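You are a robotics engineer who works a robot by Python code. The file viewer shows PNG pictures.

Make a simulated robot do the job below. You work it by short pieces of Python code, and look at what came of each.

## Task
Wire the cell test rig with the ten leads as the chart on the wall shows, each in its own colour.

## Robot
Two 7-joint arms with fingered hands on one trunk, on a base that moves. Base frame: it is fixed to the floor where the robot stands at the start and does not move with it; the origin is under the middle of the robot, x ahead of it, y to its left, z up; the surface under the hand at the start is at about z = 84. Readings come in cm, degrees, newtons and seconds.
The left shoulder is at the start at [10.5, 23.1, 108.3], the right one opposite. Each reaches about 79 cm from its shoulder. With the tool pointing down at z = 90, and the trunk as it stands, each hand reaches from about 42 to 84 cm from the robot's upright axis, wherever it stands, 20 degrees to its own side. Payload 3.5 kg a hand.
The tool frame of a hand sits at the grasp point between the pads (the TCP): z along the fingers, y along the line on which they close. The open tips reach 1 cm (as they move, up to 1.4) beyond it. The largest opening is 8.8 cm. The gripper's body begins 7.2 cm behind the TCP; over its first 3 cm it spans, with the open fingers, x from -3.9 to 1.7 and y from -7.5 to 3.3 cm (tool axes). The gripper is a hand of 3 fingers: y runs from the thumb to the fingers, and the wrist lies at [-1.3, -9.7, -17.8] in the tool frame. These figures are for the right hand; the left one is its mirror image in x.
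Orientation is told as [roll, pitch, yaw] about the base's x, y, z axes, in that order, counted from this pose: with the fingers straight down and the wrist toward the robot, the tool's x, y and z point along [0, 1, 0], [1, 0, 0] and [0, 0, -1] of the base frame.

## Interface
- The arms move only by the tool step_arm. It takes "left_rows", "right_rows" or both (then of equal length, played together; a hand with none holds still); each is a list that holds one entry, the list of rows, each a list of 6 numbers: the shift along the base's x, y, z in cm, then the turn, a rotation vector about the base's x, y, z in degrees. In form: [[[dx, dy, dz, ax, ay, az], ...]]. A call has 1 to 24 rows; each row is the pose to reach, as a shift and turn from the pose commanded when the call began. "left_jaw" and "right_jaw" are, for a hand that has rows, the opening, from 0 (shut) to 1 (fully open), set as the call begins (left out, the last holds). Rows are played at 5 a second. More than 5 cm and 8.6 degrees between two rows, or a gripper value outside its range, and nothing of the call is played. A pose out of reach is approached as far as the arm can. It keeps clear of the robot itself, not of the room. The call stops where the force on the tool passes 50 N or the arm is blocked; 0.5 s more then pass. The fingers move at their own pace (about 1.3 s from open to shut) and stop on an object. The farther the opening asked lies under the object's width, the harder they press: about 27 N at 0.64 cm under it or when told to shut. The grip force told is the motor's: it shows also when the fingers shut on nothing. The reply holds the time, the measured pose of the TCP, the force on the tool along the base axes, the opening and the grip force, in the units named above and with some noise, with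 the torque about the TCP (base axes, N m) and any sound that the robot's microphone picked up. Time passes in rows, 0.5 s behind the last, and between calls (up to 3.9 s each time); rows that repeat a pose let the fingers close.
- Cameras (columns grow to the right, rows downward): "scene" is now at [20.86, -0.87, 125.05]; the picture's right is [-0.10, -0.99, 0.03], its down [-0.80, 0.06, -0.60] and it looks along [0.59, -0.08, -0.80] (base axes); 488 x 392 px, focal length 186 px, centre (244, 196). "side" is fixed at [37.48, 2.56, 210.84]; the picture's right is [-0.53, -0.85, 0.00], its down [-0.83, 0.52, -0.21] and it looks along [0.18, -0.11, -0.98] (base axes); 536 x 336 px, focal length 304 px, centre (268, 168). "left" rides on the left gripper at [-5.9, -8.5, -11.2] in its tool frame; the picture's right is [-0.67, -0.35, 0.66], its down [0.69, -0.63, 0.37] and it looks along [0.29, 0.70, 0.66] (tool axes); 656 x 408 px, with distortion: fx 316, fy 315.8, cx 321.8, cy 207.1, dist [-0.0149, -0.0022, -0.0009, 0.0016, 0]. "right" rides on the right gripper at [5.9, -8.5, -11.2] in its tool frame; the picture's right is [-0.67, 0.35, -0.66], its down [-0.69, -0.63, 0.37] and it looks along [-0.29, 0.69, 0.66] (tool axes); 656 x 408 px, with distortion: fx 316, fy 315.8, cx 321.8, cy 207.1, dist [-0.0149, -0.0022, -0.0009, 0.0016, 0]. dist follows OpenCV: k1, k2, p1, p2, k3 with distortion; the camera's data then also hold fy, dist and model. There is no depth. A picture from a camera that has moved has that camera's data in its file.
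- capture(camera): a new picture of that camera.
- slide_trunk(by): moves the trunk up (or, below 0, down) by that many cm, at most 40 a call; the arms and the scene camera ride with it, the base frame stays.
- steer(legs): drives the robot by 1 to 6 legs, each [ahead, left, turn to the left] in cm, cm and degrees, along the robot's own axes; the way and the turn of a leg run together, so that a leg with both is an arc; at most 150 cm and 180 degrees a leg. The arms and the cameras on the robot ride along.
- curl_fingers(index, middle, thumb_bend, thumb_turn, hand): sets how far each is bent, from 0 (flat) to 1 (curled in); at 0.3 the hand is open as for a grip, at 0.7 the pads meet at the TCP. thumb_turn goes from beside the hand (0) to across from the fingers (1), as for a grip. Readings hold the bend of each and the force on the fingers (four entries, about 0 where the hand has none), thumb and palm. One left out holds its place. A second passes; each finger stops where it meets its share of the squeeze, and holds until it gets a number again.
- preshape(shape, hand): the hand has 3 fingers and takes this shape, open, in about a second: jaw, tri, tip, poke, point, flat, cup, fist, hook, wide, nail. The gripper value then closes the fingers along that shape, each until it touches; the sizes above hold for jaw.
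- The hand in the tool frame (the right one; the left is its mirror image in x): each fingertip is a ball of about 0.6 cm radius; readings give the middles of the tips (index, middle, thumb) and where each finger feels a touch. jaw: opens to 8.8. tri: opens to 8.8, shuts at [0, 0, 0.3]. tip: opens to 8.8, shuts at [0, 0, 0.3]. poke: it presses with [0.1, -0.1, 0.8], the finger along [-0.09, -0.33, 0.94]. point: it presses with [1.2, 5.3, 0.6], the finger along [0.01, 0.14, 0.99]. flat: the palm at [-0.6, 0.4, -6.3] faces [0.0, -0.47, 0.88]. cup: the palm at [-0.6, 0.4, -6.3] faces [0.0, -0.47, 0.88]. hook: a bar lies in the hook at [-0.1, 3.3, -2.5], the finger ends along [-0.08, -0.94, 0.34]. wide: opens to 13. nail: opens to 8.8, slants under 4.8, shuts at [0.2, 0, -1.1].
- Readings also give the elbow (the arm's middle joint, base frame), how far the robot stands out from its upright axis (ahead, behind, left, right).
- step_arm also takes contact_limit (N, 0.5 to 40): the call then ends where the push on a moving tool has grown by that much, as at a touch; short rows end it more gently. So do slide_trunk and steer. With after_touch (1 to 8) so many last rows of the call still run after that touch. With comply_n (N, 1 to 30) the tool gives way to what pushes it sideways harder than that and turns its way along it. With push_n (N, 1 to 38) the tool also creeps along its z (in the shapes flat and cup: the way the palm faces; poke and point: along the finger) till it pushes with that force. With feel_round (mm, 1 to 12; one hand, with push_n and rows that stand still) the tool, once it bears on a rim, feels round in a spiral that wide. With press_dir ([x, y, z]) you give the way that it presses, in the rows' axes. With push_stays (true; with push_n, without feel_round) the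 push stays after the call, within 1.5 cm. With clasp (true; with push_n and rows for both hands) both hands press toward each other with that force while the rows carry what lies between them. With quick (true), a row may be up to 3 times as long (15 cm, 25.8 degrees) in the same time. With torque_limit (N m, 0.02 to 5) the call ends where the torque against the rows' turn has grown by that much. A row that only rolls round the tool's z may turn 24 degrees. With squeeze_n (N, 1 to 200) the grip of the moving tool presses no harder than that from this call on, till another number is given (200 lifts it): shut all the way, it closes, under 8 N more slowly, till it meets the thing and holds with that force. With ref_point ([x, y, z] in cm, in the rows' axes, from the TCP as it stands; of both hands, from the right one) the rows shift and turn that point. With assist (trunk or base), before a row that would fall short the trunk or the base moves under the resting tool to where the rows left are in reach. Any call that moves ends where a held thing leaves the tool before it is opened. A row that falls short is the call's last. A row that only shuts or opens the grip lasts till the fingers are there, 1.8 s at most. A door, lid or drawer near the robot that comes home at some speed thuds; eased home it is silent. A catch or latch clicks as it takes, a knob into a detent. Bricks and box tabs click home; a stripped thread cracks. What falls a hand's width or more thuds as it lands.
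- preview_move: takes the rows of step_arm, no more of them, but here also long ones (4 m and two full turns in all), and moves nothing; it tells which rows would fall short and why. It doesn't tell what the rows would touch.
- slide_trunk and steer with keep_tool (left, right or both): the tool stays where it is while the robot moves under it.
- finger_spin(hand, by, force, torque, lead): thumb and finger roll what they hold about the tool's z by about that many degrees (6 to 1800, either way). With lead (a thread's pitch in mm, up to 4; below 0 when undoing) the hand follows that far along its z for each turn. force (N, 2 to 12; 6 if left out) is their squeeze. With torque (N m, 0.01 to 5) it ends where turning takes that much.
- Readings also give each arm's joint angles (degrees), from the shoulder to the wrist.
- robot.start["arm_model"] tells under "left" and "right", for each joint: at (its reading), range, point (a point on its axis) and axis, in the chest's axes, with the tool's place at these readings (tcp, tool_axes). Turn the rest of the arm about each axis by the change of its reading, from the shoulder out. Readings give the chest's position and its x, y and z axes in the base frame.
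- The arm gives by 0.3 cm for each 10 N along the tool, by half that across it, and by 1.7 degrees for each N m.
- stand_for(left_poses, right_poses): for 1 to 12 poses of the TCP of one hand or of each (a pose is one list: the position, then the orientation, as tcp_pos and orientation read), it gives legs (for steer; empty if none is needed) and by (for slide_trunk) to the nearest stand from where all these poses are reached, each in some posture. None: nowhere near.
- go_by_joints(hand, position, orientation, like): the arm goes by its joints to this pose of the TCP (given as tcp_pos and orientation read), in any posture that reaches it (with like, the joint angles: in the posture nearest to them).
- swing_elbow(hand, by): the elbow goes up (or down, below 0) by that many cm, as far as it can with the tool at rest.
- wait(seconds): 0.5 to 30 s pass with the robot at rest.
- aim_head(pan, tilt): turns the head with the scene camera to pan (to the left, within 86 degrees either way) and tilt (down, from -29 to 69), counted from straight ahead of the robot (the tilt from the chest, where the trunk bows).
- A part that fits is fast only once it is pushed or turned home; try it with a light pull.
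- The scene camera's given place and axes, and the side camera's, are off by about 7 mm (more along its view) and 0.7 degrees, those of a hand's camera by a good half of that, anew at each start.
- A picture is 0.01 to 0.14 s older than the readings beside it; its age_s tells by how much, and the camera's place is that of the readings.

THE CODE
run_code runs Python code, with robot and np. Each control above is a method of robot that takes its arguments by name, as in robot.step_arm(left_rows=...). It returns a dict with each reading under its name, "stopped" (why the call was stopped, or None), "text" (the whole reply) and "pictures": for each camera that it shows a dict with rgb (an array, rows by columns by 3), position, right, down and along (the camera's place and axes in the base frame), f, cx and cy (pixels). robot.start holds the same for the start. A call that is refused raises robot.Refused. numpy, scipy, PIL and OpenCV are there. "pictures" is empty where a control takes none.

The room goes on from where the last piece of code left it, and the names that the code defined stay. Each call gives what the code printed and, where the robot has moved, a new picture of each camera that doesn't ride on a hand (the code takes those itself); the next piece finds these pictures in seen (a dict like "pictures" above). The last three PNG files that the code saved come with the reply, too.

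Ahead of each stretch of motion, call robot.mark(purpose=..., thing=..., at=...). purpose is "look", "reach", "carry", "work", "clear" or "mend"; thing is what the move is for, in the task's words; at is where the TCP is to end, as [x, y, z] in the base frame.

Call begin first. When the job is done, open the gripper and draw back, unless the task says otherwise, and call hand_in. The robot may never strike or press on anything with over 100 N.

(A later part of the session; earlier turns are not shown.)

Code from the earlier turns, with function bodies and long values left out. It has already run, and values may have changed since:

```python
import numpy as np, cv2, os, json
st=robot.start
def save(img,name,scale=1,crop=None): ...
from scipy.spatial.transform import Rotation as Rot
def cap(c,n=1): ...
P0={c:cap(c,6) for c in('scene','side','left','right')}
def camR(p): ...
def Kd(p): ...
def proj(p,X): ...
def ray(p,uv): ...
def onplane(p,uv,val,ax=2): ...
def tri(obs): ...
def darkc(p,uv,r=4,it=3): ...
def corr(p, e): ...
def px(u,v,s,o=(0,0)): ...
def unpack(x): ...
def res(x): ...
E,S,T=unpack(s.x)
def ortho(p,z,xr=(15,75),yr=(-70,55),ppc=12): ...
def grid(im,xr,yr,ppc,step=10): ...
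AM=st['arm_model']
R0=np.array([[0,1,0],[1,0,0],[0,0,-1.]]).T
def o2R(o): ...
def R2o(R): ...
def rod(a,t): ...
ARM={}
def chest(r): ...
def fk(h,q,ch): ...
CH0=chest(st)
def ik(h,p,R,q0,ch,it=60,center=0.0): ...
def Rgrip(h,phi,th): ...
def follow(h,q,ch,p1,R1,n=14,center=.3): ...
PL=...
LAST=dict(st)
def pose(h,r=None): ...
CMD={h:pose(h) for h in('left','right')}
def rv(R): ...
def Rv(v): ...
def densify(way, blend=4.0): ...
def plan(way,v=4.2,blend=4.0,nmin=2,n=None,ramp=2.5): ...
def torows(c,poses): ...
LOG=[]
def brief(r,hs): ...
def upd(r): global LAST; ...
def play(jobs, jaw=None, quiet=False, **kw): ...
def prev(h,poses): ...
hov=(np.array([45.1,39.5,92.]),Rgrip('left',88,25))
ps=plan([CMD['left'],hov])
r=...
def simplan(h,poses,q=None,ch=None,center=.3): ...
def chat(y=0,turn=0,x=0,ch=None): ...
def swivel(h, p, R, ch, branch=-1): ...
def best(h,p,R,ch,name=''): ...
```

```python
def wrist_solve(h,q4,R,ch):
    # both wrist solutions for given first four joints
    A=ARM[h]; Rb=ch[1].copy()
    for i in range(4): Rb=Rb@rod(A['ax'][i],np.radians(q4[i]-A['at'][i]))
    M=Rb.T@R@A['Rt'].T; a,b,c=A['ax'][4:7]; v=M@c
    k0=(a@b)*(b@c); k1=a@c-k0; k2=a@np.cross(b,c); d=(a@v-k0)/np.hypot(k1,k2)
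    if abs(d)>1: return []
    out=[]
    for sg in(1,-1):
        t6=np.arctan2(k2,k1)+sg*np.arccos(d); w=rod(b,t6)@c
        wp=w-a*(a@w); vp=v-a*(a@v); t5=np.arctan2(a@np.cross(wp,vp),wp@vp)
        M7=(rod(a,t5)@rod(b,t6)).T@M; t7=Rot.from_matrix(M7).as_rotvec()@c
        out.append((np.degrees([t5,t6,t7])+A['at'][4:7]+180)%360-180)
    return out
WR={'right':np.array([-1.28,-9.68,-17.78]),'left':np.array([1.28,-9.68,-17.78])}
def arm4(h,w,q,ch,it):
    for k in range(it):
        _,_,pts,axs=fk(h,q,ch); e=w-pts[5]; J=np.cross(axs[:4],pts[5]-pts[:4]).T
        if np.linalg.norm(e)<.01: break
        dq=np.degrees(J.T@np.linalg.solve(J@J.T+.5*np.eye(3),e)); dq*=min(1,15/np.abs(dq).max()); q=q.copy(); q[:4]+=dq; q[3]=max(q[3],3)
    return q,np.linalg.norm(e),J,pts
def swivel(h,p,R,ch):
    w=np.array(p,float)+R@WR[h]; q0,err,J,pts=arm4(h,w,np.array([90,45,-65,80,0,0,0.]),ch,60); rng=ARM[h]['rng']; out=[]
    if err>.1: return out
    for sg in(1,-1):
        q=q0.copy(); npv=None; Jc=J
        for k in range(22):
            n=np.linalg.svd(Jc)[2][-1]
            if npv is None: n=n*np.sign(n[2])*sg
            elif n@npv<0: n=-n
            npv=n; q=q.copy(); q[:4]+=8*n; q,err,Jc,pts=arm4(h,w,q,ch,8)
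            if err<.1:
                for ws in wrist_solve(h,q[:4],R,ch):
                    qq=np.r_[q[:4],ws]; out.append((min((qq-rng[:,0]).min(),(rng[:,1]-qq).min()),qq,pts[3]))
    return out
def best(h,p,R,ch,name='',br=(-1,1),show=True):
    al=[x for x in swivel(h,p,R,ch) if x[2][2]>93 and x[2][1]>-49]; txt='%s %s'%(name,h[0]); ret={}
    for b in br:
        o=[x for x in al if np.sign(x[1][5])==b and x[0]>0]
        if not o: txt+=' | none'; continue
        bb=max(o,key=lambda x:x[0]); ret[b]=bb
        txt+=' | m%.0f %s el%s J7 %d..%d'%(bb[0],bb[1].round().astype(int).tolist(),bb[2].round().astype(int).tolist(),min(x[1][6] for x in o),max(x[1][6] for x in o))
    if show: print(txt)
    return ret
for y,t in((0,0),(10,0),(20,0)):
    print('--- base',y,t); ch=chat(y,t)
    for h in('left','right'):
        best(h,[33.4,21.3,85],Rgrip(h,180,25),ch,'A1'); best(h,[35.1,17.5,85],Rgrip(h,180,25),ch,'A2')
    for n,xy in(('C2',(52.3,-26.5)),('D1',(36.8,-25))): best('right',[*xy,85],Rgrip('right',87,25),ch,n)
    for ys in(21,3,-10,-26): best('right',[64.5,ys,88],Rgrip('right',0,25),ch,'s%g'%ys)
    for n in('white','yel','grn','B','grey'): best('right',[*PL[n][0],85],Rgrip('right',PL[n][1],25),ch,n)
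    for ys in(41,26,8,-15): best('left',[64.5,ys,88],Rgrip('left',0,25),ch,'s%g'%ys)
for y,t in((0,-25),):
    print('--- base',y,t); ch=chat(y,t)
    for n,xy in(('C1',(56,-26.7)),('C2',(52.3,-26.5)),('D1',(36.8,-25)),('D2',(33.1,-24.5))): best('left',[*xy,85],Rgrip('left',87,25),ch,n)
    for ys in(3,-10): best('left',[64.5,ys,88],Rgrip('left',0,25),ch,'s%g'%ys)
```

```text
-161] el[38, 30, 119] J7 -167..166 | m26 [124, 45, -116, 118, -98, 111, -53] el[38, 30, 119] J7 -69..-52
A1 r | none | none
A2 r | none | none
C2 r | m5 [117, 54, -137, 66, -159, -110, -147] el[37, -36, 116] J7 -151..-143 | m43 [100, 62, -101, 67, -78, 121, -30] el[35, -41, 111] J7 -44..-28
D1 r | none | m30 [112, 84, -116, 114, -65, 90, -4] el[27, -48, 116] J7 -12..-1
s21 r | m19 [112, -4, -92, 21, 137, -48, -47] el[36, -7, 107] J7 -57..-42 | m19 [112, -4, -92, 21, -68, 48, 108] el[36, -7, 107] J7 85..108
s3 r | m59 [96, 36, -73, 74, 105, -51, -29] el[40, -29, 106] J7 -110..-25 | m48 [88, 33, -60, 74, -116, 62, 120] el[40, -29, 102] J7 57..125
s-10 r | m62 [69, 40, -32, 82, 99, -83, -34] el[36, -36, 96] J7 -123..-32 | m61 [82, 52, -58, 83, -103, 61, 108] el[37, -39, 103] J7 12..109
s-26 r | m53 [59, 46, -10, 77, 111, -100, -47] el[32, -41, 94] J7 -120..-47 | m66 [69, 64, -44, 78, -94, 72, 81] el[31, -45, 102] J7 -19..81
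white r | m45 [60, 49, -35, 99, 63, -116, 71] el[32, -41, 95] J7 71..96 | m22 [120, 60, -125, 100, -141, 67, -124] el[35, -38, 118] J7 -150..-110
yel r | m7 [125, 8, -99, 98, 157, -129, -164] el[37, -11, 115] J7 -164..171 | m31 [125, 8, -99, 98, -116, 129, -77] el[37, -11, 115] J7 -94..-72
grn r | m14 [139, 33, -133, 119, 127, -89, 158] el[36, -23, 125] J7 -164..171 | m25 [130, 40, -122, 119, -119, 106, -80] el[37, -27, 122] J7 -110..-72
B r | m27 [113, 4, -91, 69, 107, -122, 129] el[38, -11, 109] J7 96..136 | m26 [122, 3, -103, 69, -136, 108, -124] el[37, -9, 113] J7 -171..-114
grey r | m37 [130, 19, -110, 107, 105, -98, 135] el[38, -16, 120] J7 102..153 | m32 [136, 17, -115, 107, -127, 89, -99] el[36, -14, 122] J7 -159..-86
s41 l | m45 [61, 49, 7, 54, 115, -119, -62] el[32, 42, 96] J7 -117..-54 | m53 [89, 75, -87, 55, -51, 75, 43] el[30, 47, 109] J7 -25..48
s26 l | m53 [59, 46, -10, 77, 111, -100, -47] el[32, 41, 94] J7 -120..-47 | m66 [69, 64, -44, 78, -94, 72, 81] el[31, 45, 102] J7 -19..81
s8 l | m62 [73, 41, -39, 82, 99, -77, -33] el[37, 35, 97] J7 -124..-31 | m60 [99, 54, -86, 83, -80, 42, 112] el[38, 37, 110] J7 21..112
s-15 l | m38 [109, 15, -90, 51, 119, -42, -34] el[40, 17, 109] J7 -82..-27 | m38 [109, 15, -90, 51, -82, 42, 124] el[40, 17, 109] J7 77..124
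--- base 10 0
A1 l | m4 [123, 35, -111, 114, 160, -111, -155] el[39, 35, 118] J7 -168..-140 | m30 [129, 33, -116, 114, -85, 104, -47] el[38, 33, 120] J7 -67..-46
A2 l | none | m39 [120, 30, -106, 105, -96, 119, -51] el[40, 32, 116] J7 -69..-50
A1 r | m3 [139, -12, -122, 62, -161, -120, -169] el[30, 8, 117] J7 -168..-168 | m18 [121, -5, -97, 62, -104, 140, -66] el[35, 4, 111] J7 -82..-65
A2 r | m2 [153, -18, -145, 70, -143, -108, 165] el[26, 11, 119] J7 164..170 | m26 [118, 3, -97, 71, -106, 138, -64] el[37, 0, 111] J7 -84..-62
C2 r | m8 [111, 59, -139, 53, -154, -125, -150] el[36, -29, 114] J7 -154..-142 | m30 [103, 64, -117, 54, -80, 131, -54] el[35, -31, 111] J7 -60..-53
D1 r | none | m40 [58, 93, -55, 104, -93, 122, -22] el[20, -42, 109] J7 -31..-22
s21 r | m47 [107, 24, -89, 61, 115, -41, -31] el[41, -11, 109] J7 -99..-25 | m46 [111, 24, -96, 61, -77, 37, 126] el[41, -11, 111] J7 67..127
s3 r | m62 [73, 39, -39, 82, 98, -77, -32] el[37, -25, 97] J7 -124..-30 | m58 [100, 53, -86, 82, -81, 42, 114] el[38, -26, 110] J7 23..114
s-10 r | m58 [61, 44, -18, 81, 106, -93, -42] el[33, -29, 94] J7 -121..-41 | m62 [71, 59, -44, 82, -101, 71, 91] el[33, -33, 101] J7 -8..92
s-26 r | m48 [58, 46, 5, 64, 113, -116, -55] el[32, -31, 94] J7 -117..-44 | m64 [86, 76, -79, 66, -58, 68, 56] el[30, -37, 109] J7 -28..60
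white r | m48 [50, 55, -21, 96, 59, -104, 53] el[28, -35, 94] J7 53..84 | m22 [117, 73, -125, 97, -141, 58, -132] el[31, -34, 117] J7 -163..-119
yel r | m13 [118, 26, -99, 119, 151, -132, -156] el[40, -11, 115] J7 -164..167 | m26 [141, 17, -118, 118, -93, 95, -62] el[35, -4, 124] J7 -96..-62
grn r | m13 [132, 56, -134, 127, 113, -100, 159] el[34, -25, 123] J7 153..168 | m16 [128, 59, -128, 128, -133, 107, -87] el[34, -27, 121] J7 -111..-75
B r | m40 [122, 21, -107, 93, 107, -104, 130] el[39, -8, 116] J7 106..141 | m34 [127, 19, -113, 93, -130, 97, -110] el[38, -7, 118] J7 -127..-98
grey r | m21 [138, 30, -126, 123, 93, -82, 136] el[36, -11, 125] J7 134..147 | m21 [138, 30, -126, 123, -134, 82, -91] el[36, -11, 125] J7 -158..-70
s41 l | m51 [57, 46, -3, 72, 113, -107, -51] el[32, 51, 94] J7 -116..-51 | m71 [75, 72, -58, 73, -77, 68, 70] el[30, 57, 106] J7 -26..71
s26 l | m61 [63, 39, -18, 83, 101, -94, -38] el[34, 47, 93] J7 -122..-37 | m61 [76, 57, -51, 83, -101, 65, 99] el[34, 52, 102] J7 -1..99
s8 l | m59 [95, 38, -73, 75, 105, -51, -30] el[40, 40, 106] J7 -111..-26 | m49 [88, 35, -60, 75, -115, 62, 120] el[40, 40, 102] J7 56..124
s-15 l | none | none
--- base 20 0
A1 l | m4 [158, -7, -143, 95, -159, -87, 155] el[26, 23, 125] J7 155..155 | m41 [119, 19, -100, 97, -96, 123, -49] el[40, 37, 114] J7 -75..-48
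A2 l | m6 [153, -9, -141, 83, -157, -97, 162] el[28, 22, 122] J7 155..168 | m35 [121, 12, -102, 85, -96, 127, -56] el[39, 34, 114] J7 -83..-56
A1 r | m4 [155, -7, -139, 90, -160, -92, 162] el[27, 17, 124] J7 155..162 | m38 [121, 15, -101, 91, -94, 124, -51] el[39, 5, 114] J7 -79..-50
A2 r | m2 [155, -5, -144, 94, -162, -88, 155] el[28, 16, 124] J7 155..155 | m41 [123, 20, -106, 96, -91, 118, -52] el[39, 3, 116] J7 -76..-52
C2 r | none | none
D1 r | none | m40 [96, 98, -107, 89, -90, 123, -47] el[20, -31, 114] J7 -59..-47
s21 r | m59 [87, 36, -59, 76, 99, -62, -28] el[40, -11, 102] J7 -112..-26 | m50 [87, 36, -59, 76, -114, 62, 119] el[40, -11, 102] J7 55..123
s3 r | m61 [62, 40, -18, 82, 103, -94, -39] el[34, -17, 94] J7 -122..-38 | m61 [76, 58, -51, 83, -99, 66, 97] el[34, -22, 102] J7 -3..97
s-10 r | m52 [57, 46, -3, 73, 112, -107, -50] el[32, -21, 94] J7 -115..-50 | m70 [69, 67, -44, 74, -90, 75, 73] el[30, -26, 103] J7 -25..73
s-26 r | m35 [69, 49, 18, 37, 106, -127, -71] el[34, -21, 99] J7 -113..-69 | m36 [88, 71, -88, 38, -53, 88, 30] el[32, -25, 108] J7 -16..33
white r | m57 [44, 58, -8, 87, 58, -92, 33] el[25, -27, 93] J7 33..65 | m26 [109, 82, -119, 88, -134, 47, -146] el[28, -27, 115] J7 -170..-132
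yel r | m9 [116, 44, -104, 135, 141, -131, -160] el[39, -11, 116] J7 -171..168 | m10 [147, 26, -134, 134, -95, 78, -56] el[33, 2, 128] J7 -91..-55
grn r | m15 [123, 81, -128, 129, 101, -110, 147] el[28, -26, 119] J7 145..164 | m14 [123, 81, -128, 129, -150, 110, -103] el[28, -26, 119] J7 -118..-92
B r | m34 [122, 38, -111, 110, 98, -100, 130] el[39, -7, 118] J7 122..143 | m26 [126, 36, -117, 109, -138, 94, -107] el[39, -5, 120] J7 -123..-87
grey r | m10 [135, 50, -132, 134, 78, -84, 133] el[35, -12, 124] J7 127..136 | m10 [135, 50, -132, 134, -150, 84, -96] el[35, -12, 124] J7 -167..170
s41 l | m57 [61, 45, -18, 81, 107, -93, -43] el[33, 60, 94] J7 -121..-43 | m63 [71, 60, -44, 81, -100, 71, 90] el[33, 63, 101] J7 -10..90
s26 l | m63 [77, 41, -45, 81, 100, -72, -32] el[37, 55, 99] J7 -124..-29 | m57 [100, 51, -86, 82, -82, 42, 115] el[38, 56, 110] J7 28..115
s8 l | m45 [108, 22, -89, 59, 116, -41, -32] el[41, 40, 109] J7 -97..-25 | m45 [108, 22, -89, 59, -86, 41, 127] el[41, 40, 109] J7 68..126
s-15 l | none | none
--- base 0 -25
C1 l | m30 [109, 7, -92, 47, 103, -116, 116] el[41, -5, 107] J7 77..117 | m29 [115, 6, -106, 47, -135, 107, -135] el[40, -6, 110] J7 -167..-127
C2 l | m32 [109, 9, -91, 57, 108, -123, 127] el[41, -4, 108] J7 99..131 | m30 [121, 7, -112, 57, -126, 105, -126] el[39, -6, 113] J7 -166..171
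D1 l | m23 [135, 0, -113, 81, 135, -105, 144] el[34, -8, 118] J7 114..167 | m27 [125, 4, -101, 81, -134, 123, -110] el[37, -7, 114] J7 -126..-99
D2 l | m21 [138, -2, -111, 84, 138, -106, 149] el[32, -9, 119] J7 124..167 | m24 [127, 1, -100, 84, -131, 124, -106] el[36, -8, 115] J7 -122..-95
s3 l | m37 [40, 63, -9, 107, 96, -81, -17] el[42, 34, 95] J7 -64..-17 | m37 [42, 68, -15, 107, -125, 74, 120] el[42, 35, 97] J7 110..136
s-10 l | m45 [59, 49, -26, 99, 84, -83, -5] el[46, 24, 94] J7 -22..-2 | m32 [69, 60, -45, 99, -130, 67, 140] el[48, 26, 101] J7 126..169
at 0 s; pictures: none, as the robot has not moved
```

```python
QS=corr(P0['scene'],E['scene']); QD=corr(P0['side'],E['side']); QR=corr(P0['right'],E['right'])
print('printer top front right',tri([(QS,px(1057,148,3)),(QD,px(902,325,3))]))
print('shelf right',onplane(QS,px(990,347,3),66.4,0),'printer low right',onplane(QS,px(980,352,3),66.4,0))
for n,a,b in(('C1',(650,206),(710,206)),('C2',(668,264),(730,264)),('D1',(752,554),(828,556)),('D2',(772,646),(854,648))):
    A_=onplane(QS,px(*a,6,(200,140)),84.7)[0];B_=onplane(QS,px(*b,6,(200,140)),84.7)[0]; d=A_-B_
    print(n,A_,B_,np.linalg.norm(d),np.degrees(np.arctan2(d[1],d[0])))
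def Rgrip(h,phi,th,rho=0):
    a=np.array([np.cos(np.radians(phi)),np.sin(np.radians(phi)),0]);u=np.array([0,0,1.]);l=np.cross(u,a)
    y=l if h=='right' else -l; z=np.sin(np.radians(th))*a-np.cos(np.radians(th))*u
    return Rv(a*rho*(-1 if h=='right' else 1))@np.array([np.cross(y,z),y,z]).T
def V(*a): return np.array(a,float)
Rh=Rgrip('right',82,25,0); print('wrist offset',Rh@WR['right'],Rgrip('right',82,25,8)@WR['right'])
way=[CMD['right'],(V(47,-24,104),Rgrip('right',175,12)),(V(52.3,-28.0,91),Rh)]
ps=plan(way,blend=10); print(len(ps))
for (p,R),(q,err,el) in list(zip(ps,simplan('right',ps)))[1::2]: print(p,q.round(0),'%.1f'%err,'el',el.round(0),'wr',(p+R@WR['right']).round(0))
r=prev('right',ps)
```

```text
printer top front right (array([ 66.67, -29.68, 112.18]), [array([0.9, 0. ]), array([-0.5,  0. ])])
shelf right [[ 66.4  -30.68  97.  ]] printer low right [[ 66.4  -29.89  96.52]]
C1 [ 55.82 -24.92  84.7 ] [ 55.59 -27.96  84.7 ] 3.0479657313624657 85.71944295236777
C2 [ 52.06 -24.64  84.7 ] [ 51.83 -27.66  84.7 ] 3.0246964389642748 85.5656414575564
D1 [ 37.03 -23.28  84.7 ] [ 36.68 -26.33  84.7 ] 3.067704590032557 83.32541455942977
D2 [ 33.28 -22.68  84.7 ] [ 32.91 -25.81  84.7 ] 3.1459350459252975 83.36498980309332
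wrist offset [ 8.7  -7.64 16.66] [ 6.31 -7.3  17.84]
27
[ 53.   -14.04 114.05] [ 142.   67.  -92.  102. -116.  100. -141.] 0.0 el [ 29. -38. 127.] wr [ 43. -14. 132.]
[ 51.96 -15.76 112.31] [ 145.   66.  -98.  104. -120.  109. -131.] 0.0 el [ 29. -37. 128.] wr [ 43. -13. 130.]
[ 50.94 -17.46 110.6 ] [ 147.   63. -104.  104. -121.  117. -122.] 0.0 el [ 29. -36. 129.] wr [ 44. -12. 129.]
[ 49.9  -19.18 108.86] [ 149.   61. -110.  103. -121.  124. -114.] 0.0 el [ 29. -35. 130.] wr [ 45. -12. 127.]
[ 48.87 -20.9  107.13] [ 149.   59. -116.  102. -119.  129. -106.] 0.0 el [ 29. -34. 130.] wr [ 47. -12. 125.]
[ 47.83 -22.62 105.39] [ 149.   57. -121.  100. -116.  134.  -99.] 0.0 el [ 30. -34. 129.] wr [ 49. -13. 123.]
[ 47.31 -24.05 103.55] [ 146.   57. -124.   96. -112.  137.  -91.] 0.0 el [ 31. -34. 129.] wr [ 51. -15. 121.]
[ 48.04 -24.79 101.44] [ 141.   56. -125.   90. -107.  140.  -85.] 0.0 el [ 32. -34. 127.] wr [ 55. -18. 119.]
[ 48.91 -25.44  99.31] [ 135.   57. -123.   83. -103.  141.  -77.] 0.0 el [ 33. -35. 124.] wr [ 57. -21. 117.]
[ 49.78 -26.1   97.17] [ 128.   59. -120.   77.  -98.  141.  -68.] 0.0 el [ 34. -36. 122.] wr [ 60. -25. 115.]
[ 50.66 -26.76  95.03] [ 120.   62. -114.   73.  -93.  140.  -56.] 0.0 el [ 35. -38. 119.] wr [ 61. -28. 112.]
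[ 51.53 -27.42  92.9 ] [ 112.   65. -106.   70.  -87.  135.  -41.] 0.0 el [ 34. -40. 116.] wr [ 61. -32. 110.]
[ 52.22 -27.94  91.2 ] [104.  67. -98.  69. -82. 129. -29.] 0.0 el [ 34. -42. 113.] wr [ 61. -35. 108.]
right hand would fall short: row 13, 14 (row 13: joint 7 at its end (1 is at the shoulder); short by 1.0 cm and 142.0 degrees; another posture of the arm reaches the last pose; with assist the robot looks for a place from which the rows are in reach)
right fingertips at the last pose, as now bent (base frame): [[47.3, -27.8, 90.8], [47.4, -26.4, 91.3], [57.2, -28.7, 91.1]]
at 0 s; pictures: scene, side
```

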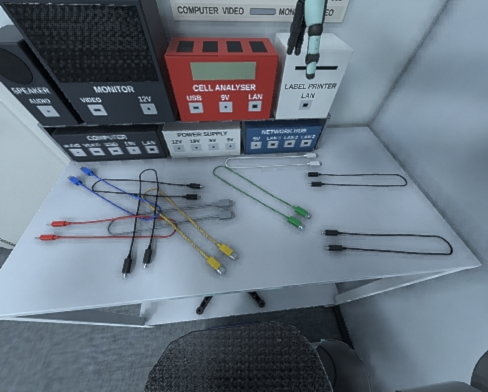

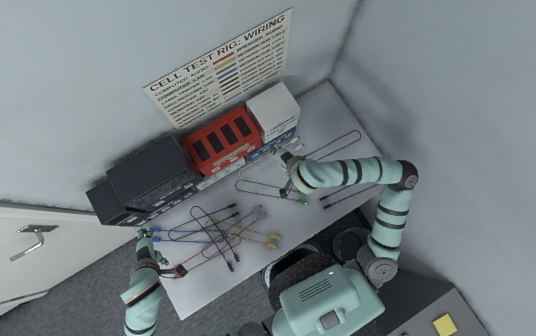

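```python
def torows(c,poses):
    out=[]; pv=np.zeros(3)
    for p,R in poses:
        w=rv(R@c[1].T); n=np.linalg.norm(w)
        if n>90:
            w2=w*(n-360)/n
            if np.linalg.norm(w2-pv)<np.linalg.norm(w-pv): w=w2
        pv=w; out.append([float(x) for x in np.r_[p-c[0],w].round(3)])
    return out
def show(h,ps,k=2,**kw):
    sm=simplan(h,ps,**kw)
    for (p,R),(q,err,el) in list(zip(ps,sm))[::-1][::k][::-1]: print(p.round(1),q.round(0),'%.1f'%err,'el',el.round(0),'wr',(p+R@WR[h]).round(0))
    rows=np.array([[0]*6]+torows(CMD[h],ps)); d=np.diff(rows,axis=0)
    Rs=[CMD[h][1]]+[R for p,R in ps]
    print(len(ps),'rows; max step',np.linalg.norm(d[:,:3],axis=1).max().round(2),np.linalg.norm(d[:,3:],axis=1).max().round(2),max(np.linalg.norm(rv(b@a.T)) for a,b in zip(Rs,Rs[1:])).round(2))
Rh=Rgrip('right',85,25,0)
way=[CMD['right'],(V(44,-25,103),Rgrip('right',165,15)),(V(50.5,-28.5,91),Rh)]
ps=plan(way,blend=14,v=4.45,ramp=1.5); show('right',ps); r=prev('right',ps)
```

```text
[ 52.4 -14.5 113.5] [ 143.   67.  -94.  103. -117.  103. -138.] 0.0 el [ 29. -38. 128.] wr [ 43. -14. 132.]
[ 51.  -16.4 111.7] [ 146.   65. -100.  105. -120.  113. -128.] 0.0 el [ 28. -37. 129.] wr [ 43. -13. 130.]
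[ 49.5 -18.2 109.9] [ 148.   63. -106.  105. -121.  121. -119.] 0.0 el [ 28. -36. 129.] wr [ 44. -12. 128.]
[ 48.  -20.  108.1] [ 150.   61. -112.  105. -119.  128. -110.] 0.0 el [ 28. -35. 130.] wr [ 45. -12. 126.]
[ 46.6 -21.8 106.2] [ 150.   60. -118.  103. -116.  133. -102.] 0.0 el [ 29. -35. 130.] wr [ 47. -13. 124.]
[ 45.1 -23.6 104.4] [ 149.   59. -122.  102. -112.  138.  -94.] 0.0 el [ 29. -35. 129.] wr [ 48. -15. 122.]
[ 44.6 -25.1 102.3] [ 145.   60. -125.   99. -108.  141.  -85.] 0.0 el [ 30. -36. 128.] wr [ 51. -17. 120.]
[ 45.6 -25.9 100. ] [ 138.   62. -123.   92. -103.  142.  -76.] 0.0 el [ 32. -37. 125.] wr [ 54. -21. 118.]
[ 47.  -26.6  97.5] [ 130.   64. -119.   86.  -99.  141.  -65.] 0.0 el [ 33. -38. 122.] wr [ 57. -25. 115.]
[ 48.3 -27.3  95.1] [ 120.   66. -113.   80.  -93.  138.  -53.] 0.0 el [ 33. -40. 119.] wr [ 59. -29. 112.]
[ 49.6 -28.   92.6] [ 111.   69. -104.   76.  -86.  133.  -38.] 0.0 el [ 33. -42. 116.] wr [ 60. -33. 110.]
[ 50.5 -28.5  91. ] [104.  71. -98.  74. -82. 128. -28.] 0.0 el [ 33. -43. 113.] wr [ 60. -36. 108.]
24 rows; max step 1.51 8.48 8.38
every row is in reach
right fingertips at the last pose, as now bent (base frame): [[45.5, -28.5, 90.8], [45.5, -27.2, 91.3], [55.4, -29.0, 91.1]]
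at 0 s; pictures: scene, side
```

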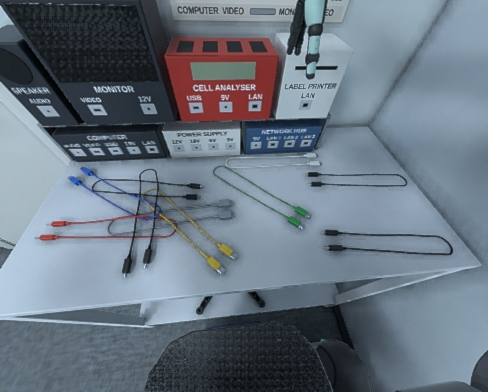

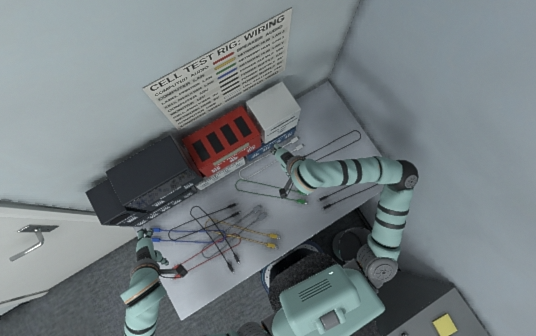

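```python
robot.mark(purpose='reach',thing='black lead, first plug (for power supply 5V)',at=[50.5,-28.5,91])
r=play({'right':ps},jaw={'right':0.33})
print(r['text']); print(r['pictures'].keys())
PICS=[]
def snap(c,n=3,tag=''):
    p=cap(c,n); p['cam']=c; p['tag']=tag; p['state']=dict(LAST); PICS.append(p); p['id']=len(PICS)-1; return p
p=snap('right',4,'hover C2'); save(p,'a.png',2)
s=snap('scene',3); save(s,'b.png',3); d=snap('side',3); save(d,'c.png',5,(200,60,460,260))
```

```text
right tcp [50.5, -28.69, 91.01] [-25.0, -0.1, 175.1] F [0.4, -0.6, 0.6] M [0.01, 0.0, -0.01] w 2.86 g 0.1 ff [0.0, 0.1, 0.0, 0.0, 0.0, 0.0]
   q [99.6, 71.5, -90.0, 74.6, -86.9, 130.7, -27.2] elbow [32.31, -44.18, 112.31] tips [[0.54, 2.16, 0.31], [-0.95, 2.13, 0.31], [0.0, -2.08, 0.3]]
   stopped: None | clock: 5.3 | right joints allow a turn about the tool's z of: [140.0, -190.0]
clock: 5.3
left_tcp_pos: [49.96, 29.85, 123.5]
left_orientation: [-0.1, 0.0, 0.1]
left_wrist_force: [0.4, -0.3, 0.2]
left_moment: [-0.01, 0.02, -0.01]
left_gripper_width: 8.78
left_gripper_force: 0.0
left_shape: jaw
left_bend: [0.3, 0.3, 0.3, 0.97]
left_finger forces: [0.1, 0.1, 0.1, 0.1, 0.0, 0.0]
left_fingertips: [[-0.49, 4.86, 0.22], [0.94, 4.98, 0.31], [-0.03, -4.95, 0.09]]
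left_joint angles: [121.7, 83.5, -52.2, 92.0, 140.6, -132.0, 86.5]
left_elbow: [25.44, 45.98, 121.86]
right_tcp_pos: [50.5, -28.69, 91.01]
right_orientation: [-25.0, -0.1, 175.1]
right_wrist_force: [0.4, -0.6, 0.6]
right_moment: [0.01, 0.0, -0.01]
right_gripper_width: 2.86
right_gripper_force: 0.1
right_shape: jaw
right_bend: [0.57, 0.57, 0.58, 1.0]
right_finger forces: [0.0, 0.1, 0.0, 0.0, 0.0, 0.0]
right_fingertips: [[0.54, 2.16, 0.31], [-0.95, 2.13, 0.31], [0.0, -2.08, 0.3]]
right_joint angles: [99.6, 71.5, -90.0, 74.6, -86.9, 130.7, -27.2]
right_elbow: [32.31, -44.18, 112.31]
right joints allow a turn about the tool's z of: [140.0, -190.0]
trunk travel left (down, up): [-15.0, 30.5]
robot x, y, heading: [-0.35, 0.4, 0.1]
stands out: [65.4, 26.4, 52.9, 51.2]
chest position: [4.86, 0.0, 106.68]
chest axes: [[0.9693, 0.0, -0.2458], [0.0, 1.0, 0.0], [0.2458, 0.0, 0.9693]]
head pan, tilt: [-5.8, 39.2]
dict_keys([])
at 5 s; pictures: scene, side, a.png, b.png, c.png
```

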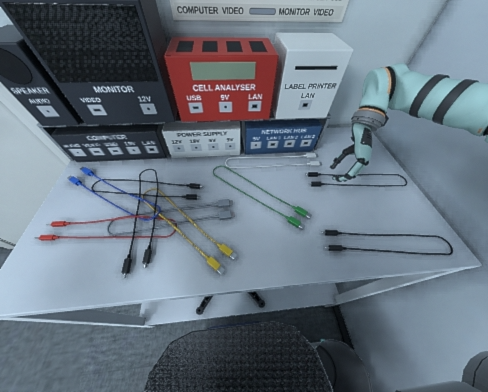

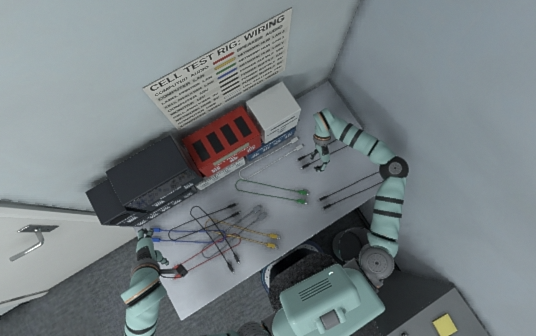

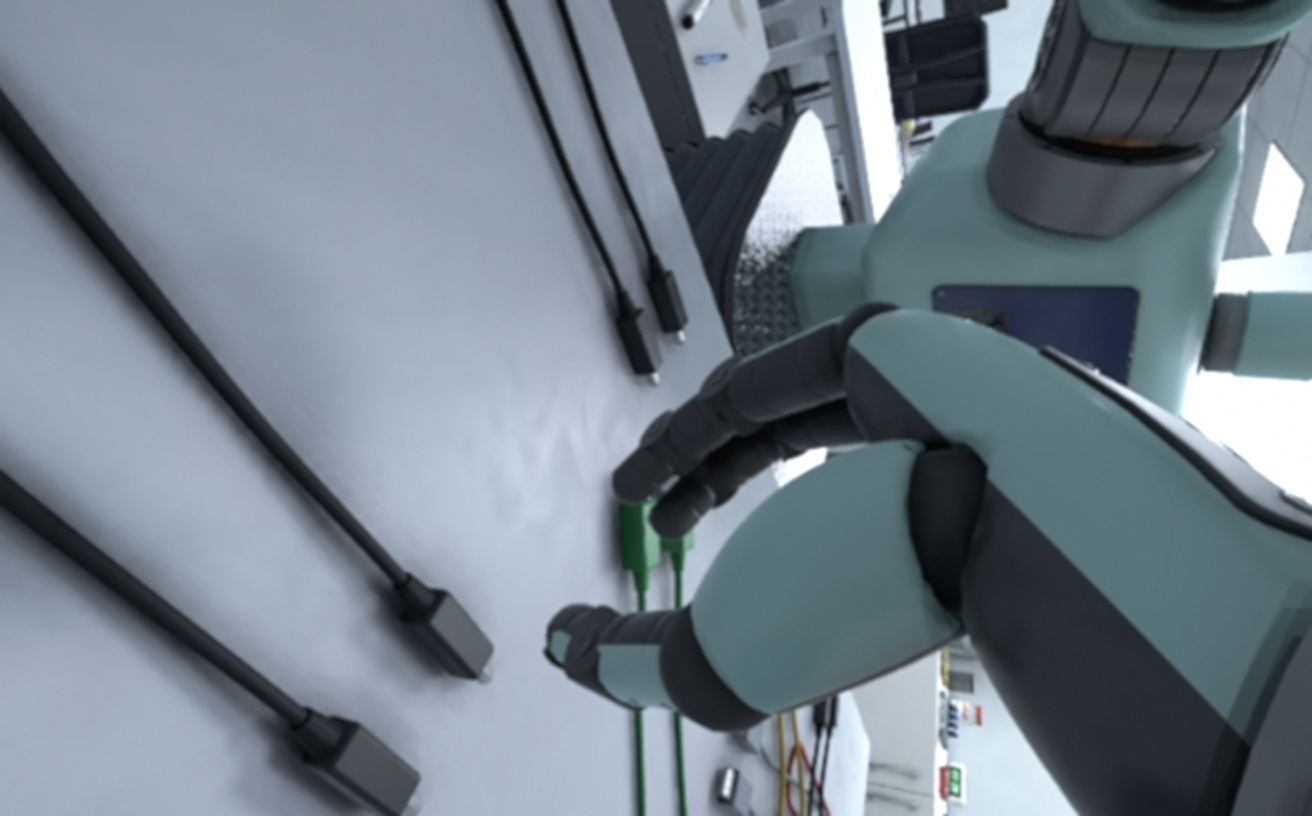

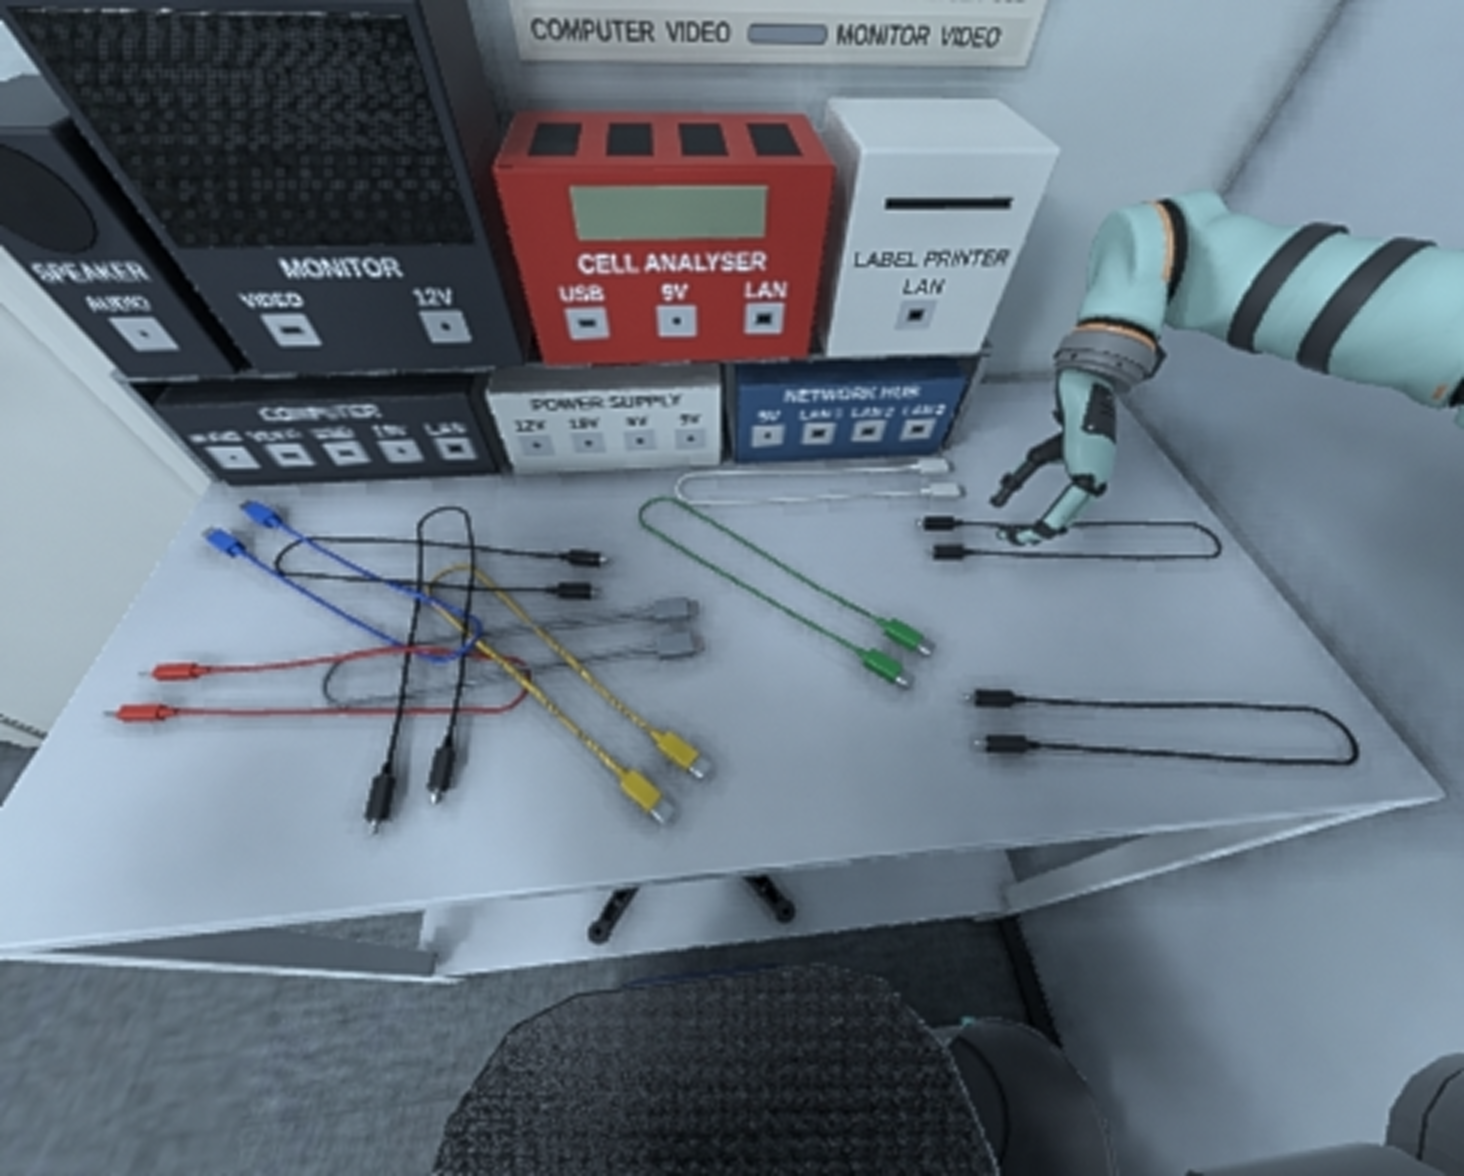

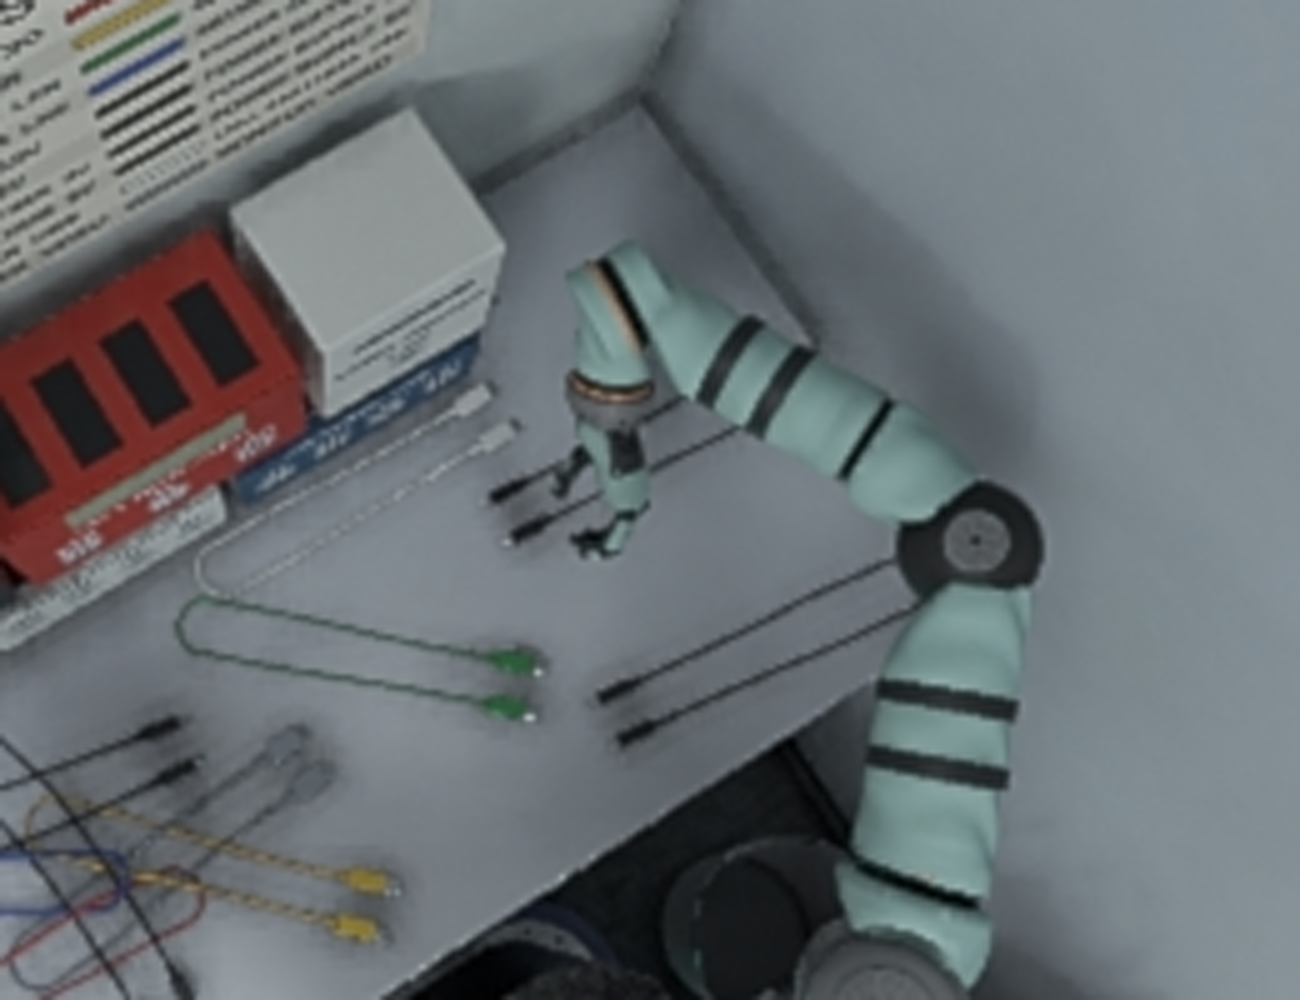

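```python
robot.mark(purpose='look',thing='chart on the wall',at=[50.5,-28.5,91])
r=upd(robot.aim_head(pan=-6,tilt=-5)); brief(r,['right'])
s=snap('scene',4,'chart'); save(s,'a.png',3)
p=snap('right',4,'hover C2 b'); save(p,'b.png',6,(120,250,340,408))
print(p['position'],PICS[0]['position'])
```

```text
right tcp [50.55, -28.71, 90.93] [-25.0, -0.2, 175.1] F [-0.8, -0.2, -0.1] M [-0.01, 0.01, -0.02] w 2.86 g 0.0 ff [0.0, 0.1, 0.0, 0.0, 0.0, 0.0]
   q [99.6, 71.4, -90.0, 74.7, -86.8, 130.6, -27.0] elbow [32.31, -44.18, 112.31] tips [[0.54, 2.16, 0.31], [-0.95, 2.13, 0.31], [0.0, -2.08, 0.3]]
   stopped: None | clock: 6.9
[ 58.3  -39.36  98.54] [ 58.26 -39.48  98.71]
at 7 s; pictures: scene, side, a.png, b.png
```

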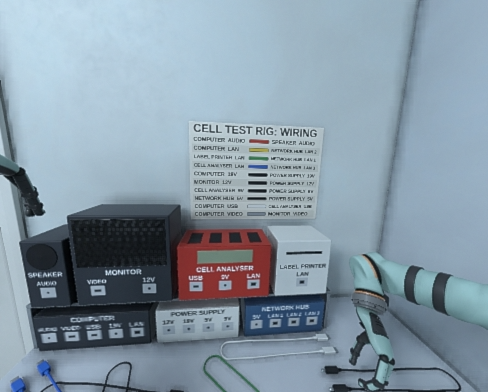

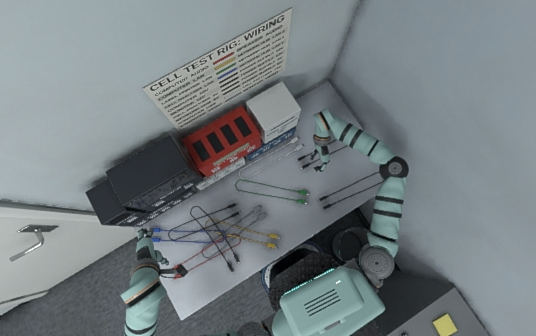

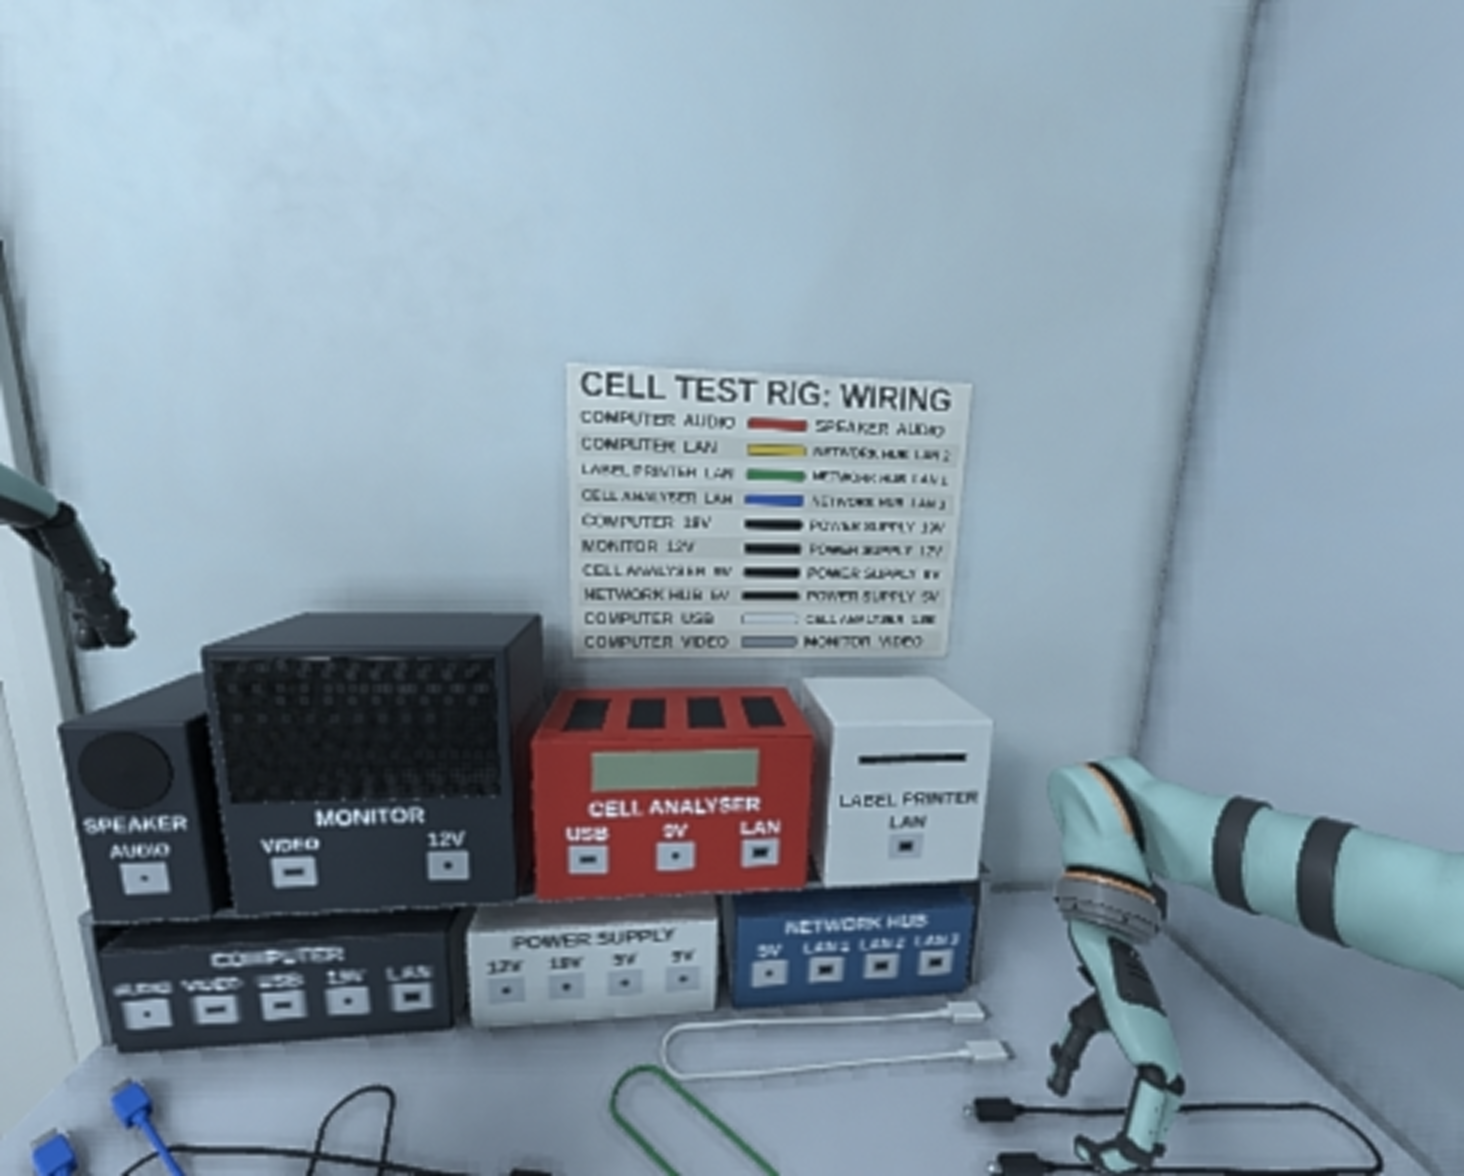

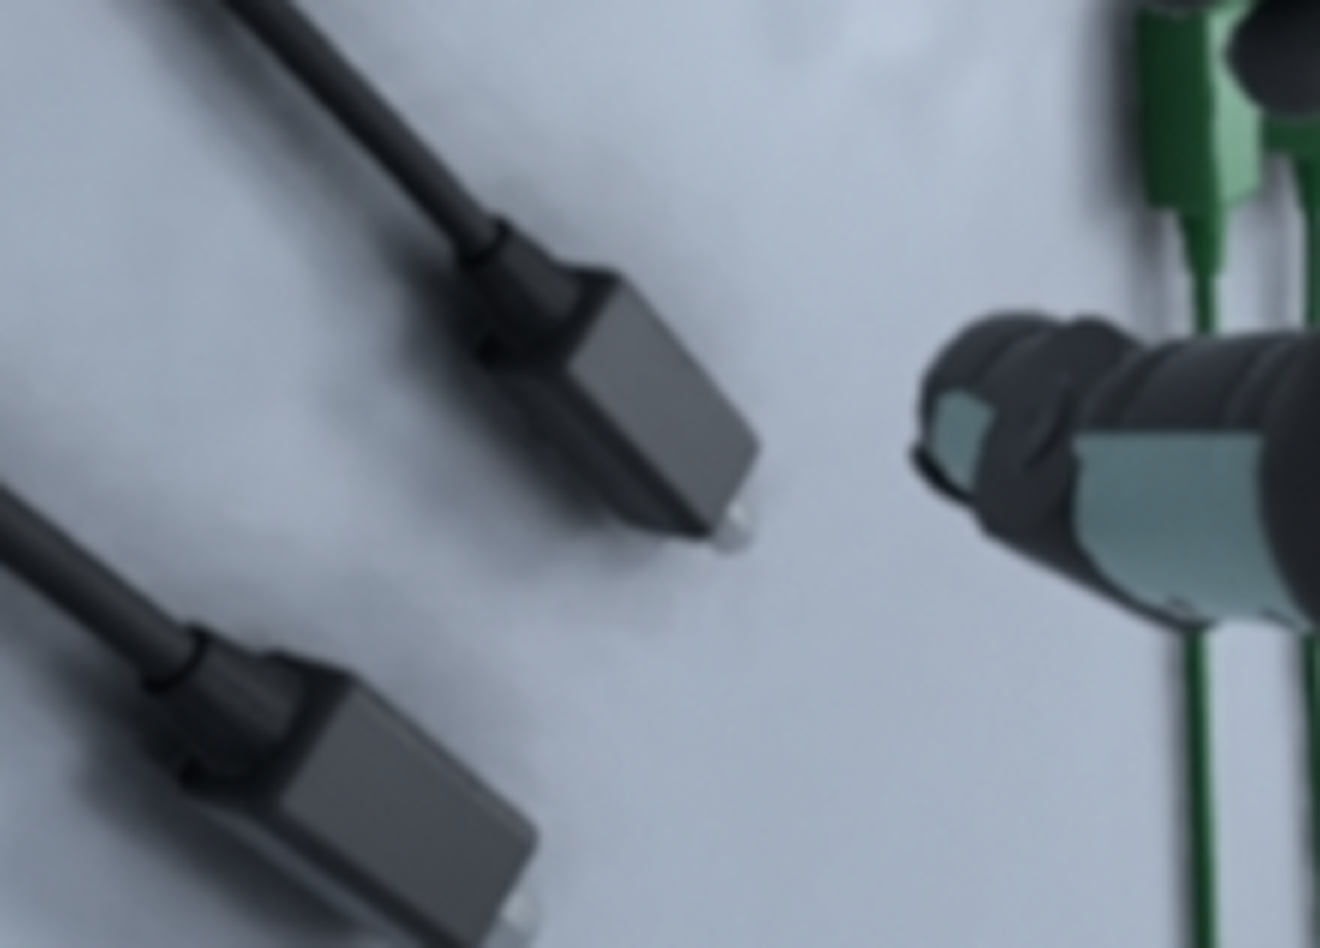

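```python
s=snap('scene',12,'chart2'); save(s,'a.png',12,(186,118,328,222))
im=s['rgb'][143:174,296:322]; im=cv2.resize(im,None,fx=30,fy=30,interpolation=cv2.INTER_LANCZOS4); save(im,'b.png')
d=snap('side',12)
def onwall(p,x,yr,zr,ppc):
    zs=np.arange(zr[1],zr[0],-1/ppc); ys=np.arange(yr[1],yr[0],-1/ppc)
    Y,Z=np.meshgrid(ys,zs); pts=np.c_[np.full(Y.size,x),Y.ravel(),Z.ravel()]
    uv=proj(p,pts); dep=(pts-p['position'])@camR(p)[:,2]; uv[dep<1]=-100
    uv=uv.reshape(*Y.shape,2).astype(np.float32)
    return cv2.remap(p['rgb'],uv[...,0],uv[...,1],cv2.INTER_CUBIC)
save(onwall(corr(d,E['side']),80,(-36,16),(106,142),28),'c.png')
```

```text
at 7 s; pictures: a.png, b.png, c.png
```

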